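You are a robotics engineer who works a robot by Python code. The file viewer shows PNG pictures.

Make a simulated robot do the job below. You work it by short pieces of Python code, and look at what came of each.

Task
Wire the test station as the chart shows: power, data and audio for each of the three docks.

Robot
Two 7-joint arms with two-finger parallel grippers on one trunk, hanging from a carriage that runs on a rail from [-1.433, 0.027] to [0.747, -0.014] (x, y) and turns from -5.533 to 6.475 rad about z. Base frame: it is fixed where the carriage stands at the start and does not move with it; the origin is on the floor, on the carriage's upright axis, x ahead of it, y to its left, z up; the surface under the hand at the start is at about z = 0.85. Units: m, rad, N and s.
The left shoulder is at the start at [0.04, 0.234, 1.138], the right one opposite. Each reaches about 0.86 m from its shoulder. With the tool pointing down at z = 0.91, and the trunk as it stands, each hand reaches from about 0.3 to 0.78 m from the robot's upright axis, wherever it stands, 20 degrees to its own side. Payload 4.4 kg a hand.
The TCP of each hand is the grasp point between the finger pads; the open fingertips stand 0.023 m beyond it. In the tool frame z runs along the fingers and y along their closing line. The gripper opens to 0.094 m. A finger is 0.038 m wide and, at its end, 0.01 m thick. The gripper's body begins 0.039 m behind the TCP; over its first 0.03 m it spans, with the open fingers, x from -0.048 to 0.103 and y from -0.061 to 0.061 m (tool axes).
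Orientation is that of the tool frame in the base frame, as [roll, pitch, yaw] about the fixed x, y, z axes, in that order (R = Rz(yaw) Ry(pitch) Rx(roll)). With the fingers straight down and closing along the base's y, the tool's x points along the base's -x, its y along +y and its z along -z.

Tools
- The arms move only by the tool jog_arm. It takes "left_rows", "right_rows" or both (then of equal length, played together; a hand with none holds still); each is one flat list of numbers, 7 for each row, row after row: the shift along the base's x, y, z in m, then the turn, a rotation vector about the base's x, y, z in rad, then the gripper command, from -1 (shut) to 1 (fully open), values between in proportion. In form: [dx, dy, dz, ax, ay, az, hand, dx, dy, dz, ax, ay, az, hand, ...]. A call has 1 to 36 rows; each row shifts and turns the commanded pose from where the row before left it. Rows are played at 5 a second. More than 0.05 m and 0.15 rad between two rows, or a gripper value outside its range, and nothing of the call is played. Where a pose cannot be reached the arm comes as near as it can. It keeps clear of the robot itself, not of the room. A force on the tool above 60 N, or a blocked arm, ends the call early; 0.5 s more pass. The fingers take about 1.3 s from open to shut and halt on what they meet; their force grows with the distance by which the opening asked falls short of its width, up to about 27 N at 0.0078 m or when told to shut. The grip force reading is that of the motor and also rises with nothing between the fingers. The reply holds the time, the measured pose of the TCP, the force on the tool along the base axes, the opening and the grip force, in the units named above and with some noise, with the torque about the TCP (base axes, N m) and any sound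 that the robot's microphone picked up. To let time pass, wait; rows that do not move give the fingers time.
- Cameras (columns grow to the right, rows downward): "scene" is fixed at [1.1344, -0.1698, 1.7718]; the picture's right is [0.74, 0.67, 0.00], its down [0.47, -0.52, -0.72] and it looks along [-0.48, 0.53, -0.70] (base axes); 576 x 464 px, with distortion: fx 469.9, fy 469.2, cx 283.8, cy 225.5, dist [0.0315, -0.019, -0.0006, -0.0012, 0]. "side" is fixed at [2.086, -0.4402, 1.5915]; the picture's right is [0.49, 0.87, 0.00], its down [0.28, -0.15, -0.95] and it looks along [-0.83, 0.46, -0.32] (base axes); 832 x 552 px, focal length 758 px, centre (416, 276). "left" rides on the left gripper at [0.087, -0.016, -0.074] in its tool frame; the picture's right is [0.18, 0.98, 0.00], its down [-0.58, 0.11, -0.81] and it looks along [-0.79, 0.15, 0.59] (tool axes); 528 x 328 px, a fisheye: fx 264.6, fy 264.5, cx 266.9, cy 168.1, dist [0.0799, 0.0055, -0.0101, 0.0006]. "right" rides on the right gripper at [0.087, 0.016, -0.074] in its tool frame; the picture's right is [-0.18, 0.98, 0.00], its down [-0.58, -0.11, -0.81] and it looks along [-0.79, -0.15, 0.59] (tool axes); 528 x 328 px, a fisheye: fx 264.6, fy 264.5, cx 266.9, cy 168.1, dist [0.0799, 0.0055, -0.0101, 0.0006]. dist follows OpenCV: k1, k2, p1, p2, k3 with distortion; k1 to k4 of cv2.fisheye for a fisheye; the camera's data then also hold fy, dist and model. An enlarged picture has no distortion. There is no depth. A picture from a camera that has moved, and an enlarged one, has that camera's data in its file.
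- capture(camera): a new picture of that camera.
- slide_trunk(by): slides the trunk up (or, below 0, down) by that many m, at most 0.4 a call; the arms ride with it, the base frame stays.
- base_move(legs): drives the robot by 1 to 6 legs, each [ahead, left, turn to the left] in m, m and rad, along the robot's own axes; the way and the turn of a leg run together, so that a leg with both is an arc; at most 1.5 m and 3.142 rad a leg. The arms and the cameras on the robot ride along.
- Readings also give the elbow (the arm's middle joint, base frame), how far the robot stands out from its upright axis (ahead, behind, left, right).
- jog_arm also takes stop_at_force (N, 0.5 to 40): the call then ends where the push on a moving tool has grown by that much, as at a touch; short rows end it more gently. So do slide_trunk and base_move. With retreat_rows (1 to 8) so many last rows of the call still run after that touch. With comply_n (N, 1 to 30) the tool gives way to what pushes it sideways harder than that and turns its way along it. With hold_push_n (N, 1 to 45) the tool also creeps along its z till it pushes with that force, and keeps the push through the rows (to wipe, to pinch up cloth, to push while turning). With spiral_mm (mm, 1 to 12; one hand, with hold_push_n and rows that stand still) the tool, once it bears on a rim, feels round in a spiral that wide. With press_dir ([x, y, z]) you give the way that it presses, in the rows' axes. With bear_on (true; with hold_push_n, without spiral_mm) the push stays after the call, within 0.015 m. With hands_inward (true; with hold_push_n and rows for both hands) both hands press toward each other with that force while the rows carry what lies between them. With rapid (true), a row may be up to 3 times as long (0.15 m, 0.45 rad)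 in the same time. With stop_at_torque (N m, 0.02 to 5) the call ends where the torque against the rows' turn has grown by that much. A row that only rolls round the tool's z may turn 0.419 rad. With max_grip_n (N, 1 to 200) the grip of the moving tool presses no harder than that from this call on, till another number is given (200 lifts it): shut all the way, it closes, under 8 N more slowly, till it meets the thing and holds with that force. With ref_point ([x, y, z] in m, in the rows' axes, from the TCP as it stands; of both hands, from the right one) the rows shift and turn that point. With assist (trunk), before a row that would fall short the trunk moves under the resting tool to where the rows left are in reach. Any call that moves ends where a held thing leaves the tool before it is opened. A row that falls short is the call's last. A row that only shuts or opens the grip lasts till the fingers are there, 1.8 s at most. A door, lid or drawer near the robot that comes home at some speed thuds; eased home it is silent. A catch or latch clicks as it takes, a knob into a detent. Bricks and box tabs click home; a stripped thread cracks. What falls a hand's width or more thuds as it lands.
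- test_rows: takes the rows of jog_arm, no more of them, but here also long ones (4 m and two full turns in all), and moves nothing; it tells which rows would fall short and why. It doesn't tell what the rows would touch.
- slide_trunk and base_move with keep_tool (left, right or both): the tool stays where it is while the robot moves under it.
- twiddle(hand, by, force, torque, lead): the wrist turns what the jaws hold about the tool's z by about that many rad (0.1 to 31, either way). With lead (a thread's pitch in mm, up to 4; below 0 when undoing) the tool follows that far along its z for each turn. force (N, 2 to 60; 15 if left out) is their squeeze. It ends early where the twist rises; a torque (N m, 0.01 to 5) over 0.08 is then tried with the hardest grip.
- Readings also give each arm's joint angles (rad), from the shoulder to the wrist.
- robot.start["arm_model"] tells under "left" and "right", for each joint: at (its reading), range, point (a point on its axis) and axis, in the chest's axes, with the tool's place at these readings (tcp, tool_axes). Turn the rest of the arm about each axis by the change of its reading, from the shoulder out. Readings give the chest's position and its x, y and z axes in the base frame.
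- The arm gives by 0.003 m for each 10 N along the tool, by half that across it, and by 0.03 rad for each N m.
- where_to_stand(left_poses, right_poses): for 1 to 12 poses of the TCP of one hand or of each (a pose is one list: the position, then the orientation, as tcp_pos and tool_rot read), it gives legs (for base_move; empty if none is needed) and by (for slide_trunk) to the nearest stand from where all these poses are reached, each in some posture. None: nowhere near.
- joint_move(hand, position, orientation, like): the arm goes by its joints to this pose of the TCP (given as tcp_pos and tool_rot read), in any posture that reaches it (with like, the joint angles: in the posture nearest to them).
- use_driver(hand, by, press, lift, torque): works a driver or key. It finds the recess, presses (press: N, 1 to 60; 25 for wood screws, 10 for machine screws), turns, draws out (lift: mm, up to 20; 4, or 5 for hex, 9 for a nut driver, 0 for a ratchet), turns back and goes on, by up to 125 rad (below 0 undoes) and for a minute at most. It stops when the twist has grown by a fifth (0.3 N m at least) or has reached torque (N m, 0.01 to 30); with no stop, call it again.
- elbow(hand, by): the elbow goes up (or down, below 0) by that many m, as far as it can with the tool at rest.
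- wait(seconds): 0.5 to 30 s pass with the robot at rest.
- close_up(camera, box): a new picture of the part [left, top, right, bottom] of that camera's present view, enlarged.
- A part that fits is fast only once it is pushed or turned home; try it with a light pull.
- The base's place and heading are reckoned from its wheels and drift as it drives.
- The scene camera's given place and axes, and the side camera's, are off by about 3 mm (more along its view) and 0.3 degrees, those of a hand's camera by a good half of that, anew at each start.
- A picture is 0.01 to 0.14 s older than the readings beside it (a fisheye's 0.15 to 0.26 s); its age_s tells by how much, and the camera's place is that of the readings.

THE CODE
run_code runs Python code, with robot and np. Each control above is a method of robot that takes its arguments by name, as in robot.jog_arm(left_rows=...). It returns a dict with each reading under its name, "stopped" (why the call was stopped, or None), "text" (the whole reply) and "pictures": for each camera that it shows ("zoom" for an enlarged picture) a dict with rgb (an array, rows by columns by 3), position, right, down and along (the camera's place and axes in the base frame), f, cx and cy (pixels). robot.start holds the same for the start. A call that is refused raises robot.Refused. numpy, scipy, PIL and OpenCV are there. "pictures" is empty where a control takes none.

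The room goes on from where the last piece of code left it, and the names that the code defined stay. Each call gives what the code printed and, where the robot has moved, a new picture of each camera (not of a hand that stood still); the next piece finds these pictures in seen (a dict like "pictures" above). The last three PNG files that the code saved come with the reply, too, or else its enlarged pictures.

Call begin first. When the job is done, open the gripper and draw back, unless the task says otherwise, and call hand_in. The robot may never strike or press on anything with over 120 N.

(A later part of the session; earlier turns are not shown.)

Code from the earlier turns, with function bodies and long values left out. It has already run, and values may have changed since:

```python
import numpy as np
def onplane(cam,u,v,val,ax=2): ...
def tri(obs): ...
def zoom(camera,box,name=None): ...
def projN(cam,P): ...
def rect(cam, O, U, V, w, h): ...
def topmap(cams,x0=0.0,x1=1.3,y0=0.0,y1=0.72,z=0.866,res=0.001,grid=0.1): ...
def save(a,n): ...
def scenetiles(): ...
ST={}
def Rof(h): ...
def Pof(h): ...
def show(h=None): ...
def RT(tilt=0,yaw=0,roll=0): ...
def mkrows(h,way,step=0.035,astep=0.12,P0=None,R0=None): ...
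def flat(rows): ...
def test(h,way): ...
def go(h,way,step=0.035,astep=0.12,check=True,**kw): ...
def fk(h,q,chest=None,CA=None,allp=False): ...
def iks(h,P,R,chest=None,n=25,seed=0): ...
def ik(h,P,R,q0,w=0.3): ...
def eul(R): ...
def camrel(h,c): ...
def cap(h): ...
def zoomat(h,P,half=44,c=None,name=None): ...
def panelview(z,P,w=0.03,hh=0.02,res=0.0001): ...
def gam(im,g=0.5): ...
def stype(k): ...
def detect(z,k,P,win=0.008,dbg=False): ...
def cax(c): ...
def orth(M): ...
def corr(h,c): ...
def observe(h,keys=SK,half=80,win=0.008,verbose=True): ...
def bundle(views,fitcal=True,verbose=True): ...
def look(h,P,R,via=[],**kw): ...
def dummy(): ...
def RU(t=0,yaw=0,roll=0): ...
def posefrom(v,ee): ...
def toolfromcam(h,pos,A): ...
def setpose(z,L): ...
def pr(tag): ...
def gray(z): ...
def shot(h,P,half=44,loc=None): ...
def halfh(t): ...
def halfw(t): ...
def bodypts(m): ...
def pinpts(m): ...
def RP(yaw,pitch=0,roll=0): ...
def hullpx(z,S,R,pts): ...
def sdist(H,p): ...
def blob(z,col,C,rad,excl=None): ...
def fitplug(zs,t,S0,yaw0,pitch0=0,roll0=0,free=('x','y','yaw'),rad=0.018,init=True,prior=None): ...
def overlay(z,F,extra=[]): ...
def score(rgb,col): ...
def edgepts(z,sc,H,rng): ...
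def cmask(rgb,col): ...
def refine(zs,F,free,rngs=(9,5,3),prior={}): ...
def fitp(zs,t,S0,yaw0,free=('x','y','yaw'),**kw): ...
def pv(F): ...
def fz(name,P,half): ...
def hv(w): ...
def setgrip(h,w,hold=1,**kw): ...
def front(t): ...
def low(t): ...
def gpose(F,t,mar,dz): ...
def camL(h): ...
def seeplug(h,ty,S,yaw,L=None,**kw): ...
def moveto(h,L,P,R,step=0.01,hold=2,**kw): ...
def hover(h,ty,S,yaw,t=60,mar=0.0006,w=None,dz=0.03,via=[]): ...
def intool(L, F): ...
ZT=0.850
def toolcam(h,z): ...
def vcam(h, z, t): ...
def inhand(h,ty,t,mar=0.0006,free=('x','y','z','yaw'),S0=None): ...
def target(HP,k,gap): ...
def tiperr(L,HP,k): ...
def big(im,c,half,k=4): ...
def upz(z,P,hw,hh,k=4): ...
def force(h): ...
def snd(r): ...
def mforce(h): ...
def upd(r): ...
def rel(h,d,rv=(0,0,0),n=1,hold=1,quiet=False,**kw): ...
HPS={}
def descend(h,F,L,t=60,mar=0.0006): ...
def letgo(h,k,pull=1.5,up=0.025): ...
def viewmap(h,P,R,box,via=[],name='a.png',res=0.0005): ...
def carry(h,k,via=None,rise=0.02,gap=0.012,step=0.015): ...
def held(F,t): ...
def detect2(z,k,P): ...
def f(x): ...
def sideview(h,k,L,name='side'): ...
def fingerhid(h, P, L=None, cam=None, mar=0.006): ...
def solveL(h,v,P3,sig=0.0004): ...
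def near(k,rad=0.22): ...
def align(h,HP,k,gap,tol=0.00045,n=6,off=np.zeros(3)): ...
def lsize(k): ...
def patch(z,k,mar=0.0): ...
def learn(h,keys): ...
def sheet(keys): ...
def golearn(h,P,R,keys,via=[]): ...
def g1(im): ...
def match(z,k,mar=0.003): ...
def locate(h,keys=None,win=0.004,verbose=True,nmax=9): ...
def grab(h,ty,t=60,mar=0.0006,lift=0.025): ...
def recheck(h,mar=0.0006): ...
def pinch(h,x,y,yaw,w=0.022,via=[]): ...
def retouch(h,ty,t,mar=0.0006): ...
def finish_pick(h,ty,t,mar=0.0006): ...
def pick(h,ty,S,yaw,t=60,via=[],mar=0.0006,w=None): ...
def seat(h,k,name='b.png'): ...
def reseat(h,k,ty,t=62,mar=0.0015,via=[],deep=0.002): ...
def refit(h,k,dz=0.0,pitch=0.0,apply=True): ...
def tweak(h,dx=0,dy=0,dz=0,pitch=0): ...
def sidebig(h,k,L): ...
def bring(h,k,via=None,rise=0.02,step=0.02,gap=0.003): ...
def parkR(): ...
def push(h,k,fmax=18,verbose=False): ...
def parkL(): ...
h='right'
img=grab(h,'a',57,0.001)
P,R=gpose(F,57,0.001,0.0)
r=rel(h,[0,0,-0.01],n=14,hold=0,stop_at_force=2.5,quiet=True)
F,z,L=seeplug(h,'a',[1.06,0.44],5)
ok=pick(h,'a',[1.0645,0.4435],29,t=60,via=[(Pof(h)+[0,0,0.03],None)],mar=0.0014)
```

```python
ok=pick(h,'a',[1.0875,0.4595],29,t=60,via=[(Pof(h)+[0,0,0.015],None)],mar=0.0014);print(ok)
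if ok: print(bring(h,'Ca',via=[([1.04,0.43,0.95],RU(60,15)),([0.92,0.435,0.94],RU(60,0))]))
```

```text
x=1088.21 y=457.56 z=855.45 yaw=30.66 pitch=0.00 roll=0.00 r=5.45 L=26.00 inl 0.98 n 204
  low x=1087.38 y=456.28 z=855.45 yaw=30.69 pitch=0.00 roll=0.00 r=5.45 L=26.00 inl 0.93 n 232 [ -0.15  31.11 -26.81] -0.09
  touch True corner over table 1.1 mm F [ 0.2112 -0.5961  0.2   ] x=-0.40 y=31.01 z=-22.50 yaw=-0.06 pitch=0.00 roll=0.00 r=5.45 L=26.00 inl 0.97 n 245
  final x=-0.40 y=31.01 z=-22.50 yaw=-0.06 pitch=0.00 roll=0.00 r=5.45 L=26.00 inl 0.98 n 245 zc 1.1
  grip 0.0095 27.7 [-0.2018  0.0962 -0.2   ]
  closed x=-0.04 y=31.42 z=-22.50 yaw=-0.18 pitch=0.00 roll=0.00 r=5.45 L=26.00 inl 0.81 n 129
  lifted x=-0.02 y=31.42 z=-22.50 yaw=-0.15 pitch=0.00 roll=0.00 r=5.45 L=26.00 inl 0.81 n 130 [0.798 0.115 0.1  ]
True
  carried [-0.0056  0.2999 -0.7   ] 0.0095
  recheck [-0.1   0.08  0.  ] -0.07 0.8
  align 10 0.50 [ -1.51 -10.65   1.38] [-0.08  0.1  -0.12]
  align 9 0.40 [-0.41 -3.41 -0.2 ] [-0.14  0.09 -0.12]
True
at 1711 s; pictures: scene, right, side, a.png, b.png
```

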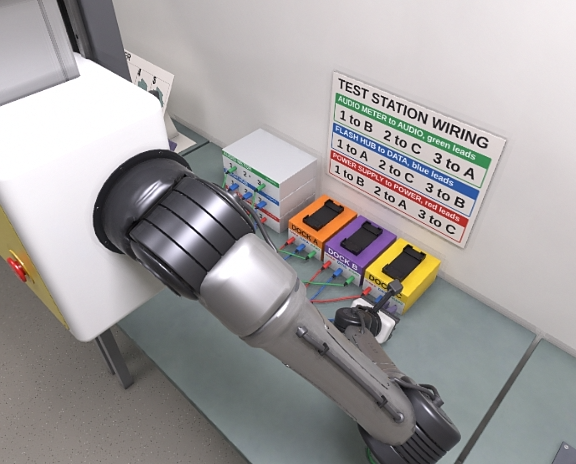

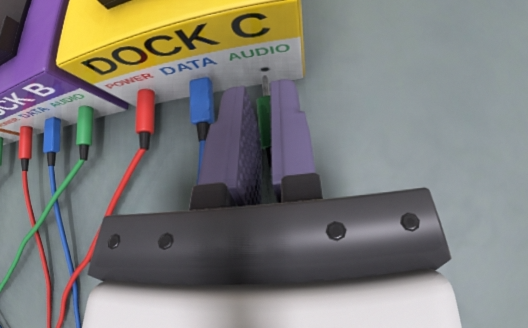

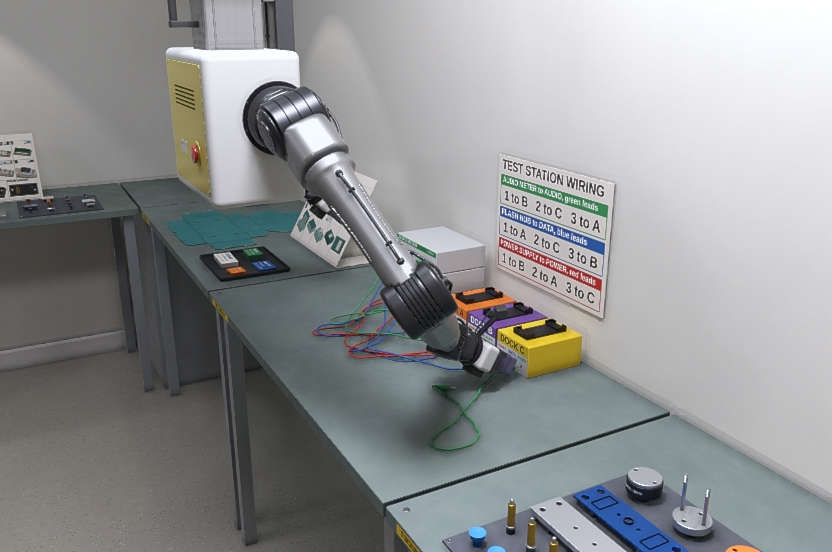

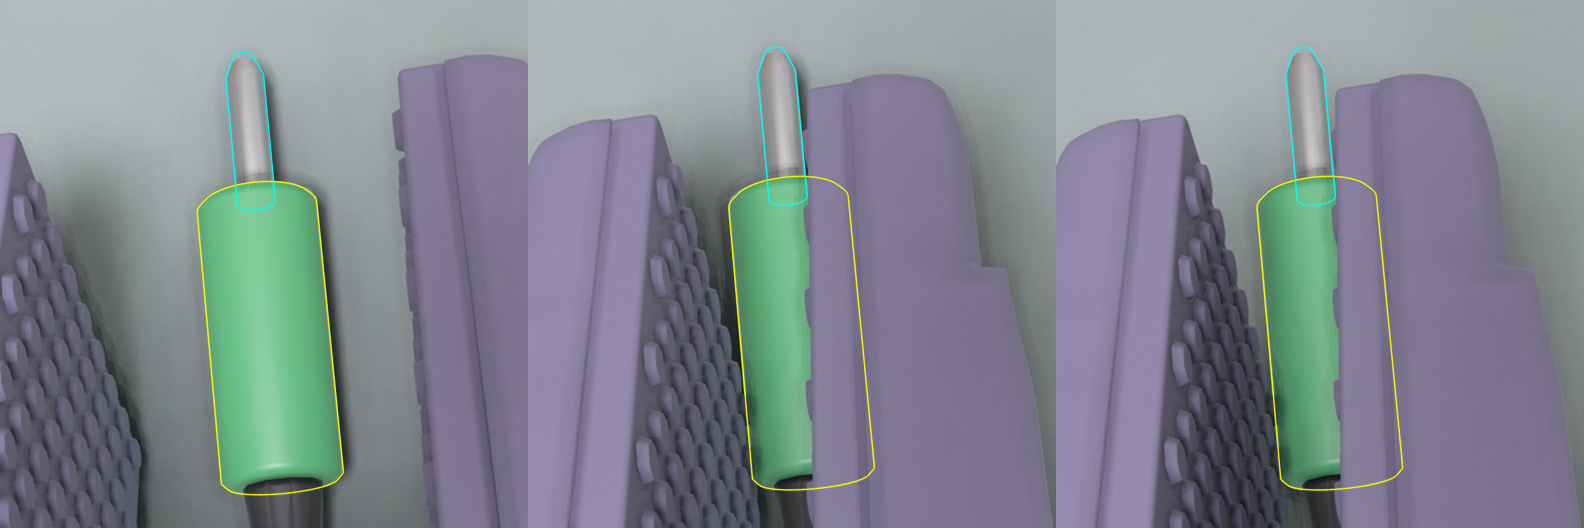

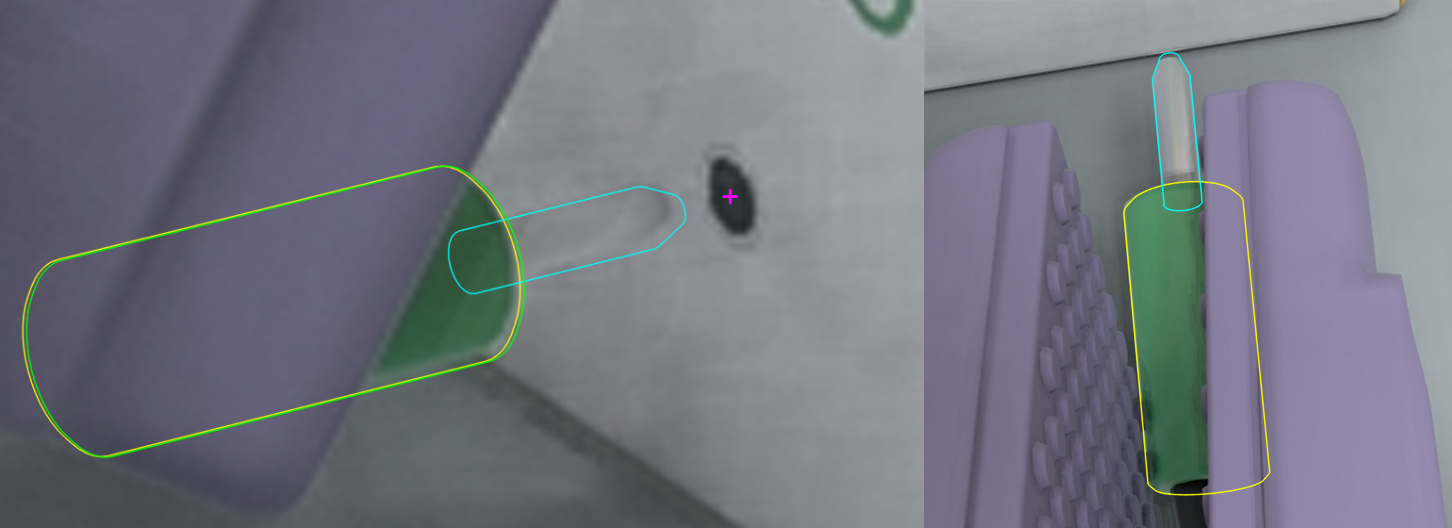

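```python
tweak(h,-0.0001,-0.0003,0.0004)
L,d=align(h,HPS[h],'Ca',0.003);save(sidebig(h,'Ca',L),'a.png')
print(seat(h,'Ca'))
```

```text
align 9 0.40 [-0.51 -3.71  0.2 ] [-0.14  0.09 -0.12]
  push 5 [ 1.  -2.7  0.3] [-0.11  3.89  0.08] 9
  push 6 [ 1.  -3.1  0.8] [-0.13  4.31  0.02] 9
  push 7 [ 1.2 -4.1  1.2] [-0.2   5.09 -0.17] 7
  push 8 [ 1.  -3.2  1.1] [-0.23  7.2  -0.17] 7
  push 9 [ 0.8 -4.2  0.1] [-0.3   8.01 -0.8 ] 7
  push 10 [ 1.4 -5.  -0.4] [-0.23  8.23 -0.7 ] 7
  push 11 [ 1.5 -7.3 -1.1] [-0.21  8.83 -0.54] 7
  push 12 [ 1.  -9.7  1.3] [-0.21  9.7  -0.61] 7
  push 13 [  1.8 -10.8   0.3] [-0.33 10.12 -1.1 ] 7
  push 14 [  1.3 -11.2  -1.5] [-0.29 10.47 -1.07] 7
   >> ['heard: snap'] t 1733.6
  push 15 [ 1.1 -9.2 -1.9] [-0.27 13.16 -0.97] 7
  push 16 [ 1.2 -9.3 -1.6] [-0.28 14.4  -0.93] 7
  push 17 [  1.6 -10.5  -2.3] [-0.26 14.46 -0.6 ] 7
  push 18 [  2.1 -13.9   0.3] [-0.27 14.47 -0.61] 7
  pull [ 0.1955  2.3741 -2.36  ]
  seated Ca 10 x=882.47 y=502.79 z=872.61 yaw=-1.10 pitch=0.00 roll=0.00 r=5.45 L=26.00 inl 0.97 n 205 [-0.04  0.42  0.  ]
True
at 1747 s; pictures: scene, right, side, a.png, b.png
```

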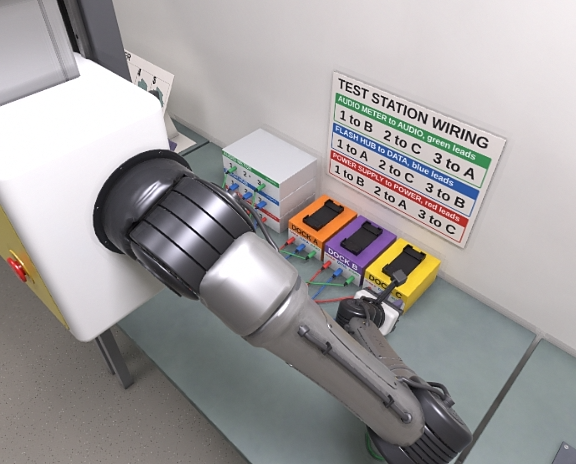

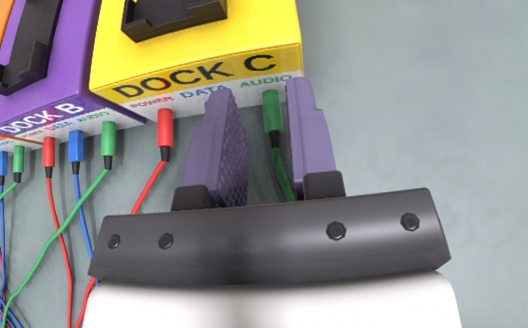

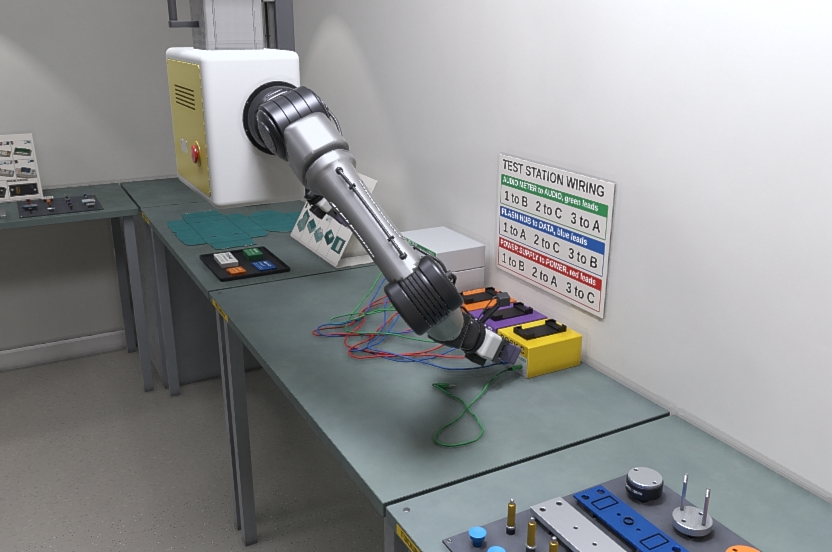

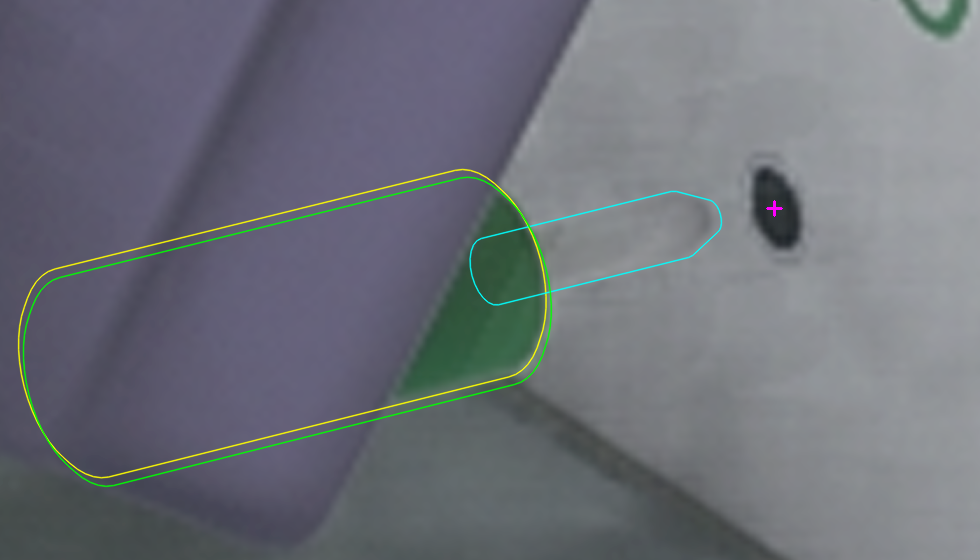

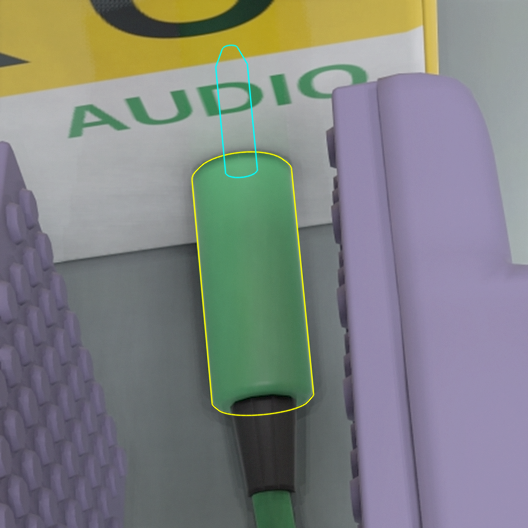

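```python
im=viewmap(h,np.array([0.89,0.33,1.0]),RU(28),(0.70,1.10,0.14,0.46),via=[(Pof(h)+[0,-0.03,0.06],None)],res=0.0004)
save(fz('side',np.array([0.95,0.3,0.86]),70)['rgb'],'b.png')
```

```text
at 1750 s; pictures: scene, right, side, a.png, b.png
```

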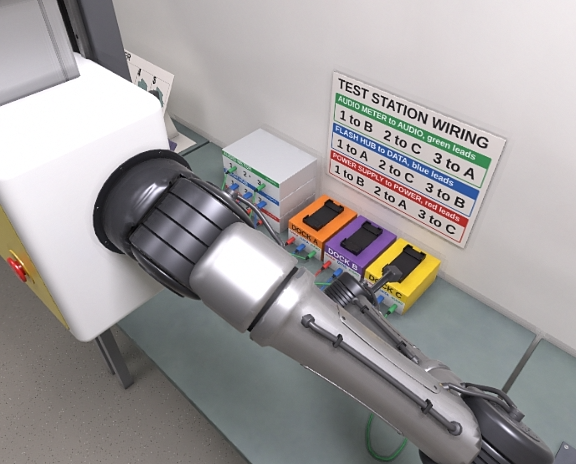

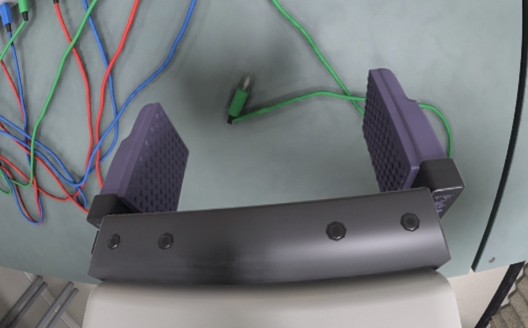

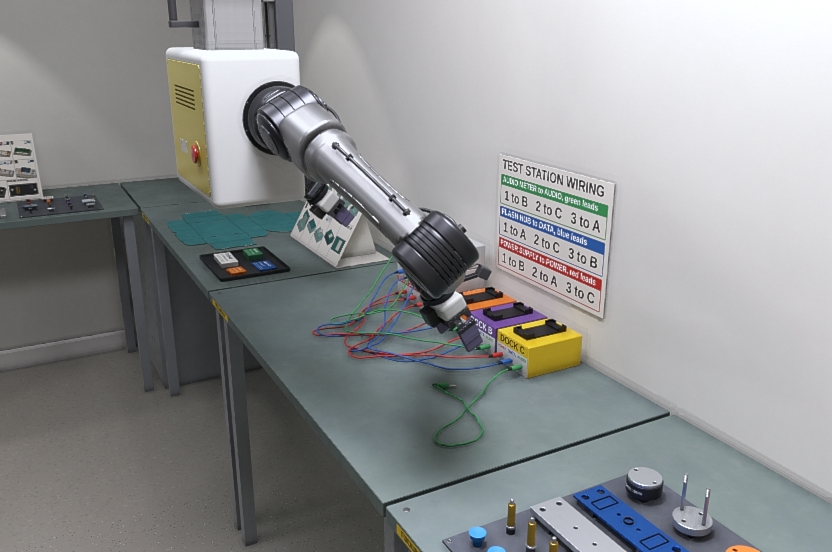

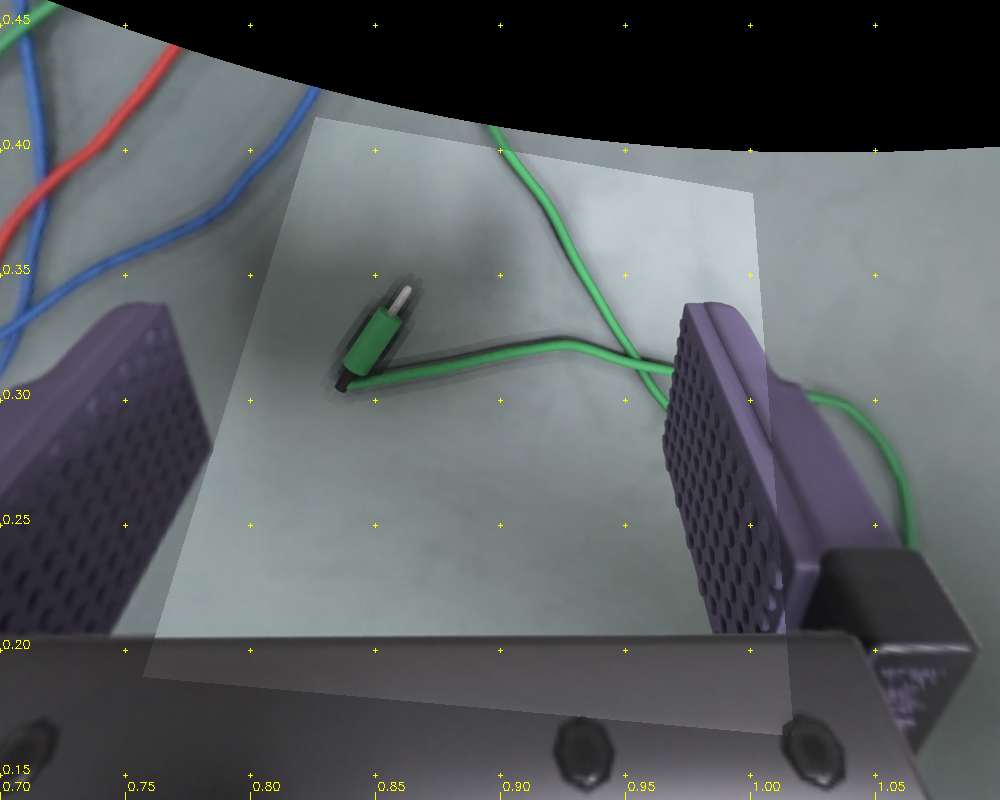

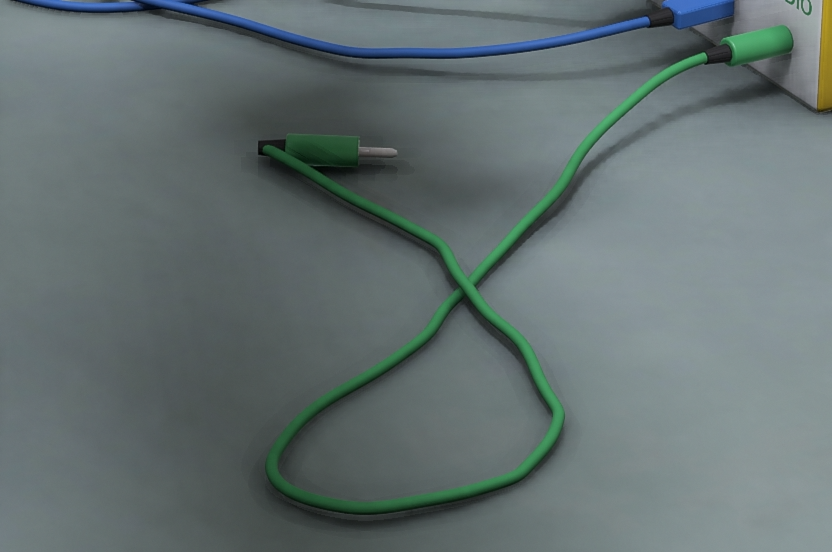

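```python
for S,yaw in [((0.82,0.305),-22),((0.80,0.31),-20),((0.79,0.32),-10),((0.80,0.31),-35)]:
    F=dict(S=np.array([S[0],S[1],ZT+halfh('a')]),yaw=yaw);P,R=gpose(F,60,0.001,0.0)
    print(S,yaw,test('left',[([0.4,0.42,1.05],RU(55)),([0.62,0.38,0.97],RU(60,yaw)),(P+[0,0,0.06],R),(P,R)])[:110])
C0=np.array([0.836,0.304])
arc=[([C0[0]+0.055*np.cos(np.radians(a)),C0[1]+0.055*np.sin(np.radians(a)),0.879],RU(0,a+90)) for a in (11,-15,-40,-65,-90,-105)]
print(test(h,[([0.89,0.315,0.96],RU(0,101))]+arc))
```

```text
(0.82, 0.305) -22 every row is in reach
(0.8, 0.31) -20 every row is in reach
(0.79, 0.32) -10 every row is in reach
(0.8, 0.31) -35 every row is in reach
right hand would fall short: row 7, 8, 9, 10 (row 7: joint 3, 7 at its end (1 is at the shoulder); short by 0.005 m and 0.262 rad; another posture of the arm reaches the last pose; with assist the robot looks for a place from which the rows are in reach)
at 1750 s; pictures: scene, side
```

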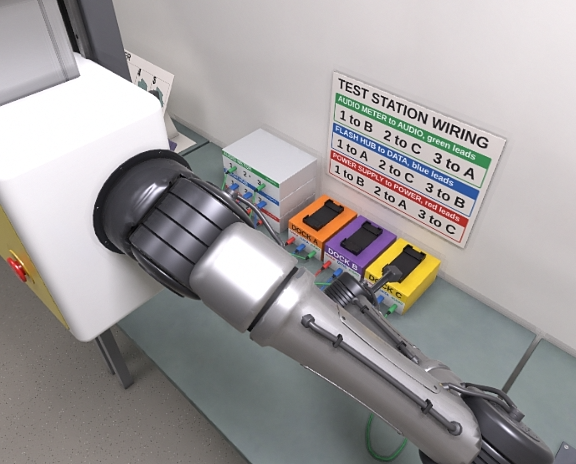

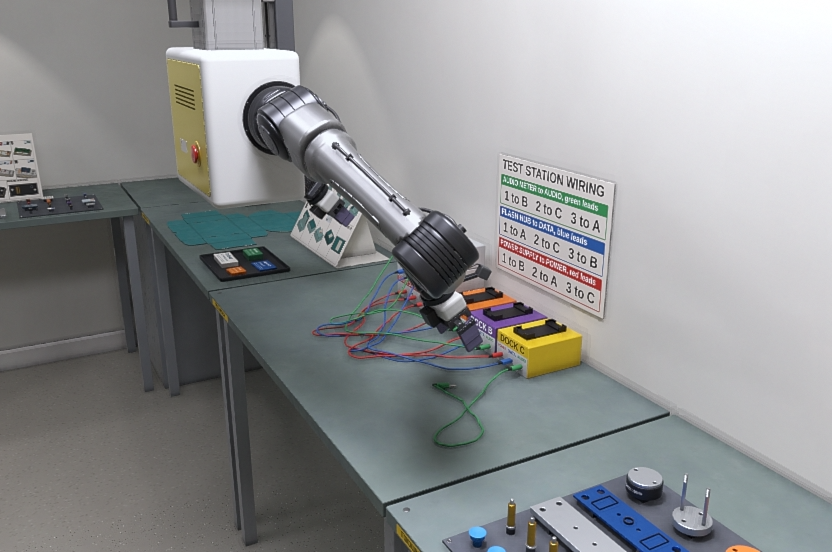

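```python
for S,yaw in [((0.857,0.3345),-34),((0.84,0.31),-25),((0.83,0.30),-15)]:
    F=dict(S=np.array([S[0],S[1],ZT+halfh('a')]),yaw=yaw);P,R=gpose(F,60,0.001,0.0)
    print(S,yaw,test('left',[([0.4,0.42,1.05],RU(55)),([0.62,0.38,0.97],RU(60,yaw)),(P+[0,0,0.06],R),(P,R)])[:110])
arc=[([C0[0]+0.055*np.cos(np.radians(a)),C0[1]+0.055*np.sin(np.radians(a)),0.879],RU(0,a-90)) for a in (11,-15,-40,-65,-90,-105)]
print(test(h,[([0.89,0.315,0.96],RU(0,-79))]+arc))
print(ST['right_joints'] if 'right_joints' in ST else [k for k in ST])
```

```text
(0.857, 0.3345) -34 every row is in reach
(0.84, 0.31) -25 every row is in reach
(0.83, 0.3) -15 left hand would fall short: row 10 (row 10: the arm would meet the robot's body; short by 0.05 m and 0.0 rad; 
every row is in reach
['stopped', 'text', 'time_s', 'left_tcp_pos', 'left_tool_rot', 'left_contact_force', 'left_wrist_torque', 'left_width', 'left_gripper_force', 'left_joint angles', 'left_elbow', 'right_tcp_pos', 'right_tool_rot', 'right_contact_force', 'right_wrist_torque', 'right_width', 'right_gripper_force', 'right_joint angles', 'right_elbow', 'trunk travel left (down, up)', 'robot x, y, heading', 'stands out', 'chest position', 'chest axes', 'arm_model', "left joints allow a turn about the tool's z of", "right joints allow a turn about the tool's z of", 'stopped in row 13 (left hand)', 'heard', 'stopped in row 10 (left hand)', 'stopped in row 14 (left hand)', 'stopped in row 15 (left hand)', 'stopped in row 11 (left hand)', 'stopped in row 8 (left hand)', 'stopped in row 7 (right hand)', 'stopped in row 12 (right hand)', 'stopped in row 11 (right hand)', 'stopped in row 10 (right hand)', 'stopped in row 6 (right hand)', 'stopped in row 13 (right hand)', 'stopped in row 20 (left hand)', 'stopped in row 8 (right hand)', 'stopped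 in row 9 (right hand)', 'stopped in row 12 (left hand)', 'stopped in row 9 (left hand)', 'stopped in row 6 (left hand)', 'stopped in row 3 (left hand)', 'left_mean force', 'right_mean force']
at 1750 s; pictures: scene, side
```

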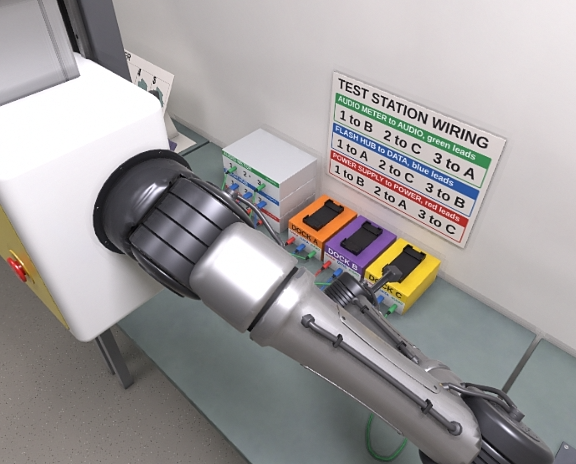

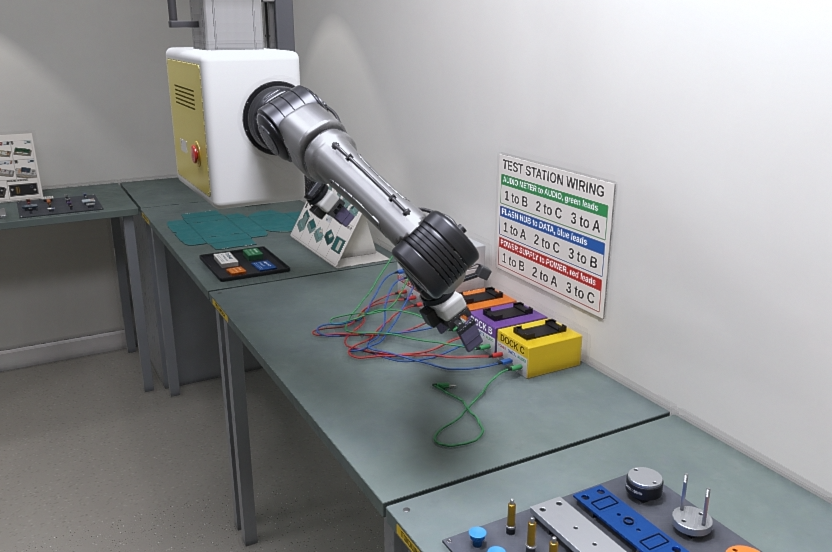

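```python
ok=pinch(h,0.892,0.3158,-79,w=0.016,via=[([0.89,0.315,0.96],RU(0,-79))]);print(ok)
if ok:
    arc=[([C0[0]+0.057*np.cos(np.radians(a)),C0[1]+0.057*np.sin(np.radians(a)),0.879],RU(0,a-90)) for a in (11,-15,-40,-65,-90)]
    go(h,arc,step=0.008,stop_at_force=4)
    rel(h,[0,0,-0.004],n=4,hold=1,stop_at_force=3)
    setgrip(h,0.016,hold=1);upd(robot.wait(seconds=0.8));rel(h,[0,0,0.07],n=5)
im=viewmap(h,np.array([0.89,0.33,1.0]),RU(28),(0.70,1.10,0.14,0.46),via=[([0.87,0.29,0.98],RU(0,-90))],res=0.0004)
```

```text
touch True 0.9 [0.8933 0.3162 0.8745]
width 0.0033
True
at 1776 s; pictures: scene, side, a.png
```

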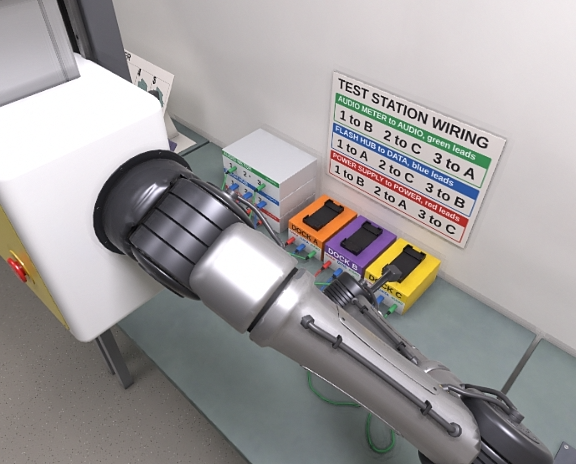

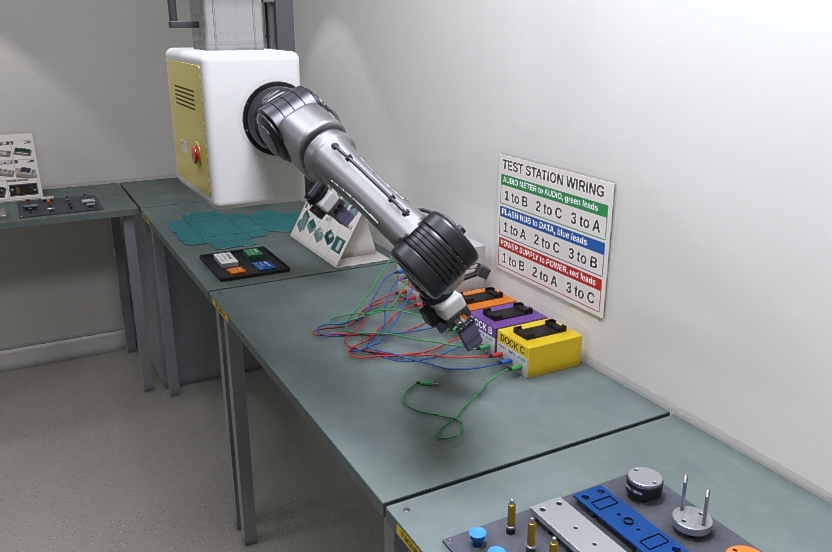

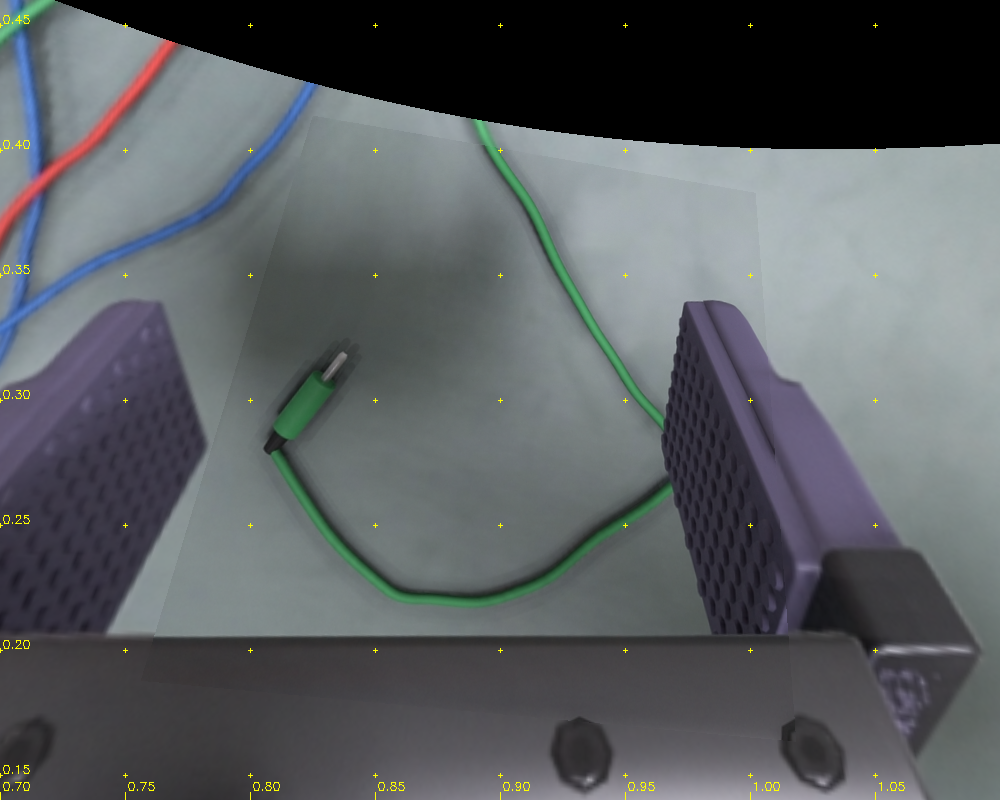

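```python
go('right',[([1.0,0.38,1.08],RU(45)),([1.05,0.42,1.1],RU(55)),([1.15,0.42,1.28],RU(55))])
h='left'
ok=pick(h,'a',[0.830,0.3085],-39,t=60,via=[([0.4,0.42,1.07],RU(55)),([0.62,0.38,1.0],RU(60,-30))],mar=0.0014);print(ok)
if ok:
    go(h,[([0.78,0.33,0.97],RU(60,-35)),([0.68,0.39,1.03],RU(60,-20)),([0.58,0.41,1.06],RU(60,-5))],step=0.015,stop_at_force=3)
    upd(robot.wait(seconds=1.0));print(force(h))
    save(fz('side',np.array([0.75,0.35,0.92]),120)['rgb'],'b.png')
```

```text
x=832.99 y=306.86 z=855.45 yaw=-38.13 pitch=0.00 roll=0.00 r=5.45 L=26.00 inl 0.94 n 203
  low x=833.09 y=307.34 z=855.45 yaw=-38.14 pitch=0.00 roll=0.00 r=5.45 L=26.00 inl 0.91 n 233 [  0.64  31.34 -29.2 ] 0.2
  touch True corner over table 0.8 mm F [-0.1019  0.0981  0.4   ] x=0.68 y=31.77 z=-22.50 yaw=0.15 pitch=0.00 roll=0.00 r=5.45 L=26.00 inl 0.93 n 242
  final x=0.68 y=31.77 z=-22.50 yaw=0.16 pitch=0.00 roll=0.00 r=5.45 L=26.00 inl 0.93 n 242 zc 0.8
  grip 0.0093 26.8 [ 0.6036 -0.1887  0.    ]
  closed x=0.42 y=31.73 z=-22.50 yaw=-0.25 pitch=0.00 roll=0.00 r=5.45 L=26.00 inl 0.86 n 109
  lifted x=0.42 y=31.73 z=-22.50 yaw=-0.28 pitch=0.00 roll=0.00 r=5.45 L=26.00 inl 0.87 n 108 [-0.4093  0.4924 -0.4   ]
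True
[-0.0962 -0.2018 -0.7   ]
at 1808 s; pictures: scene, right, left, side, a.png, b.png
```

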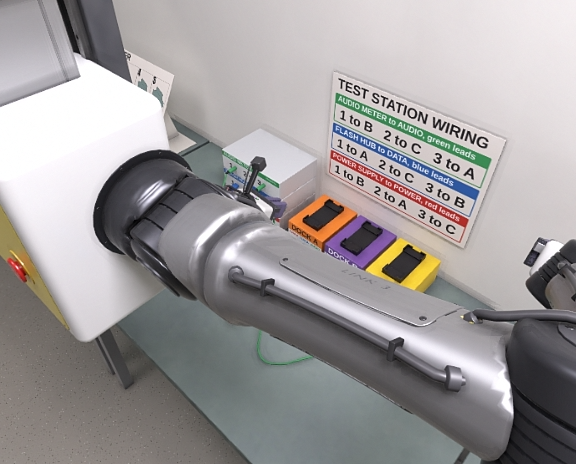

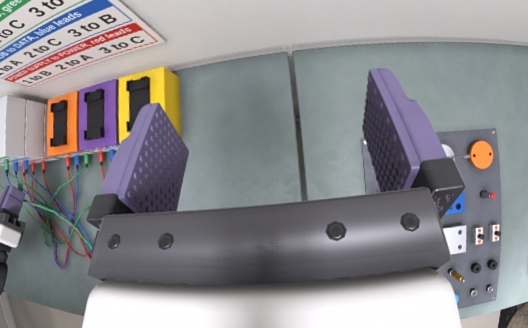

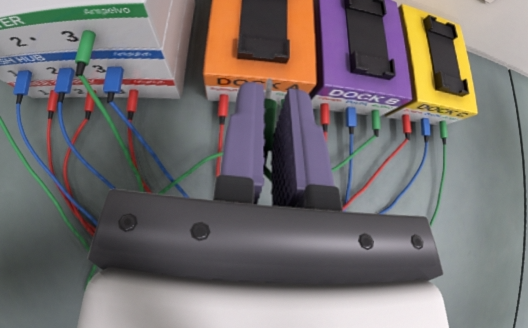

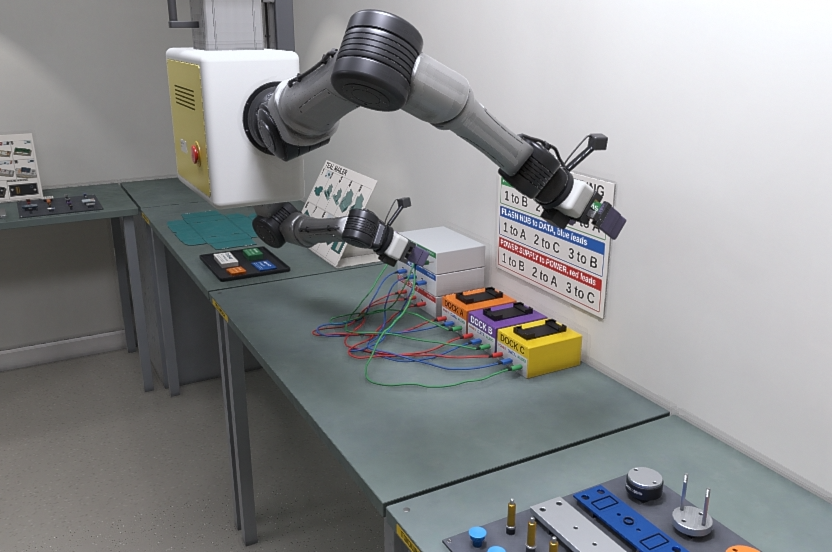

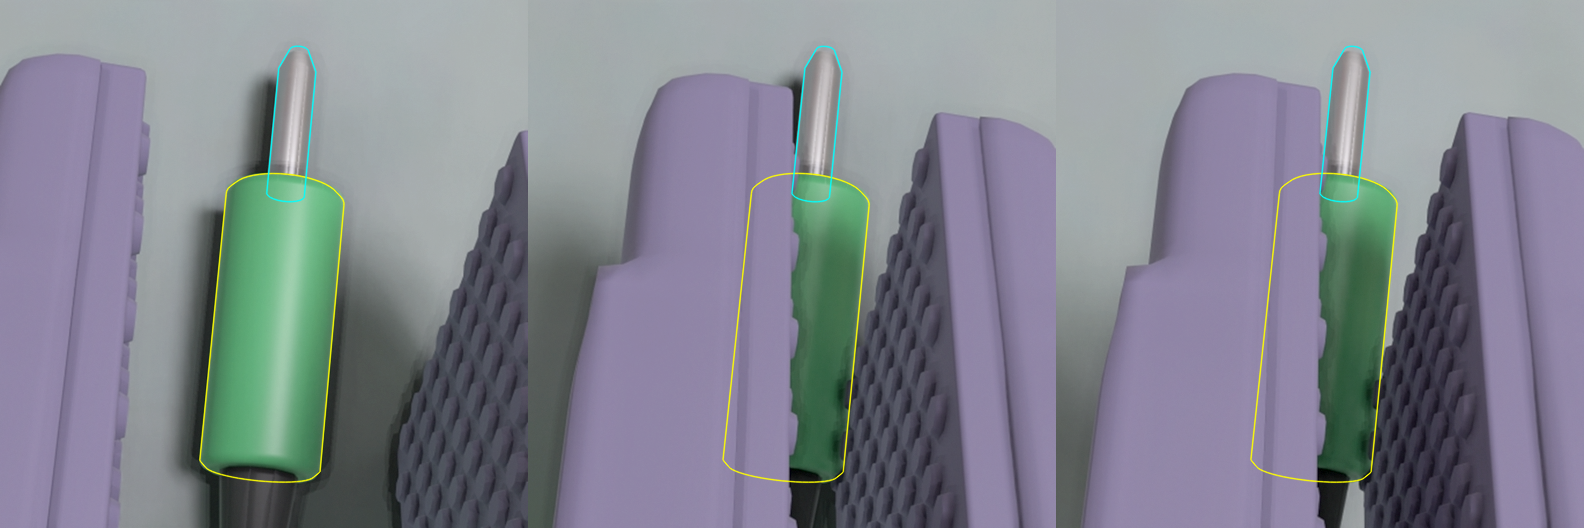

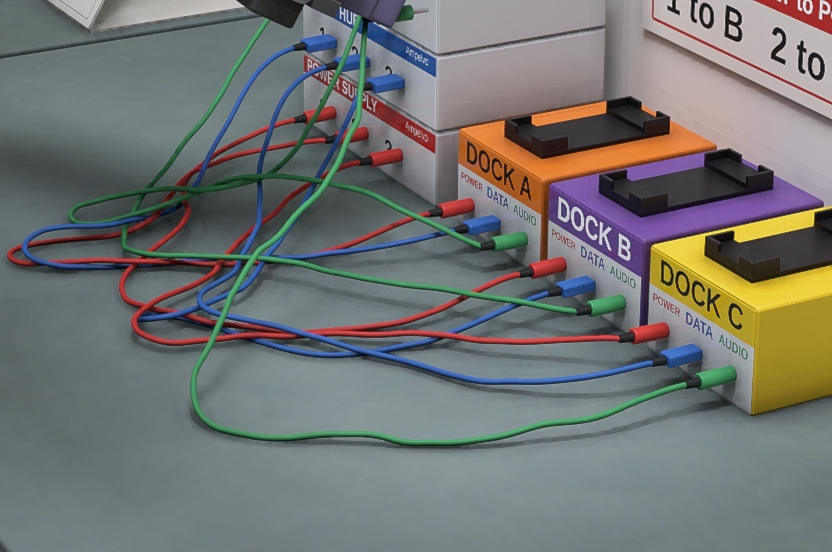

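```python
print(bring(h,'a2',via=[([0.48,0.415,1.07],RU(60)),([0.405,0.42,1.06],RU(60))],rise=0.015,step=0.015))
```

```text
carried [0.798 0.115 0.5  ] 0.0093
  recheck [ 0.14 -0.02  0.  ] -0.43 0.95
  align 6 0.31 [  1.27 -12.05  -1.6 ] [ 0.1  -0.45 -0.25]
  align 6 0.60 [-0.14 -3.39 -0.25] [ 0.05 -0.42 -0.23]
True
at 1820 s; pictures: scene, left, side, b.png
```

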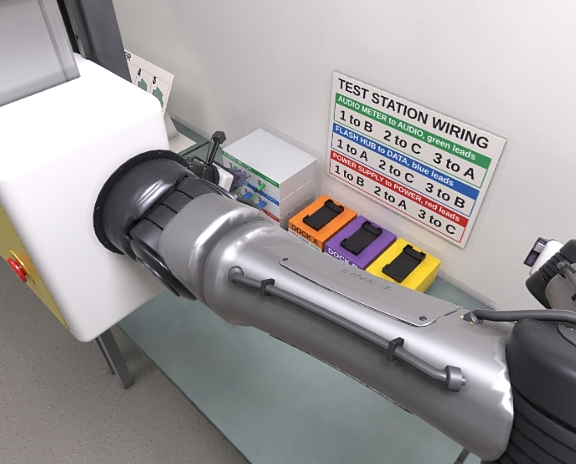

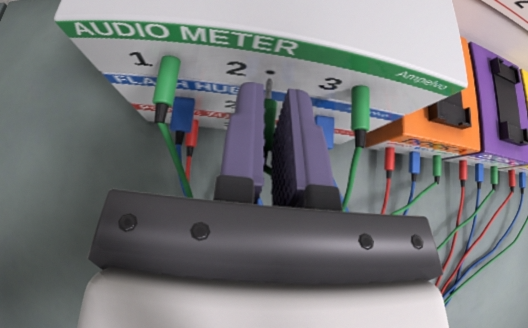

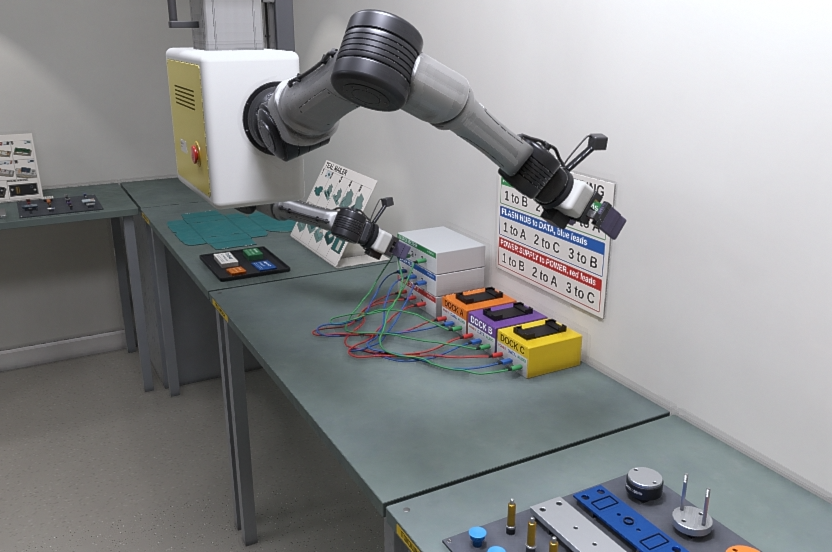

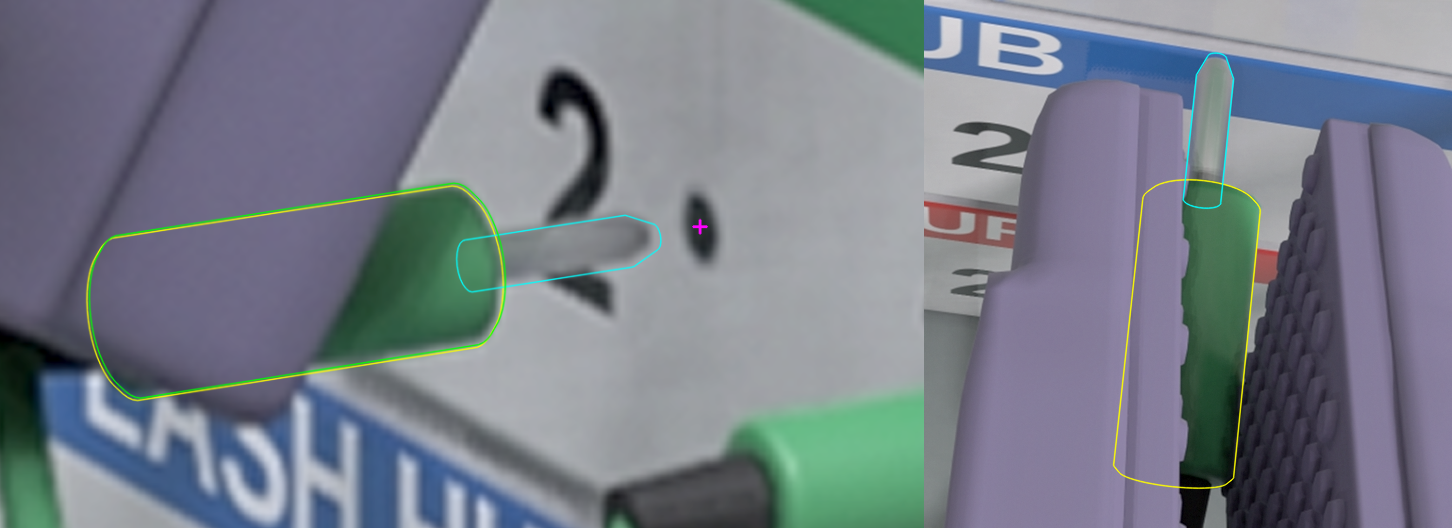

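```python
tweak(h,0,-0.0002,0.00025)
print(seat(h,'a2'))
```

```text
push 4 [ 0.  -2.6  0. ] [0.03 3.79 0.13] 4
  push 5 [ 0.4 -2.4  0.1] [0.   4.11 0.06] 4
  push 6 [-0.1 -4.7  1.1] [0.02 5.42 0.09] 4
  push 7 [ 0.9 -3.   1. ] [-0.03  7.71  0.01] 4
  push 8 [ 1.2 -4.2  1.3] [-0.06  8.09 -0.  ] 4
  push 9 [ 0.7 -6.   1.9] [-0.1   8.73 -0.27] 4
  push 10 [ 0.3 -7.   0.5] [-0.08  9.06 -0.32] 4
  push 11 [ 0.9 -8.7  1.5] [-0.08  9.58 -0.32] 4
  push 12 [  0.5 -10.9   1.8] [-0.16 10.38 -0.94] 4
  push 13 [ 0.8 -9.  -0.4] [-0.15 12.82 -0.96] 3
   >> ['heard: snap'] t 1840.6
  push 14 [ 0.3 -8.7 -2.2] [-0.11 13.47 -0.89] 3
  push 15 [ 0.7 -9.3 -2.1] [-0.12 14.57 -0.84] 3
  push 16 [  0.6 -12.4  -2.7] [ 0.04 14.5  -0.14] 2
  push 17 [  0.5 -13.3  -1.5] [ 0.05 14.51 -0.12] 2
  pull [ 0.9432  3.0382 -0.73  ]
  seated a2 4 x=397.45 y=511.89 z=996.02 yaw=-1.68 pitch=0.00 roll=0.00 r=5.45 L=26.00 inl 0.94 n 192 [-0.05  0.42  0.  ]
True
at 1854 s; pictures: scene, left, side, b.png
```

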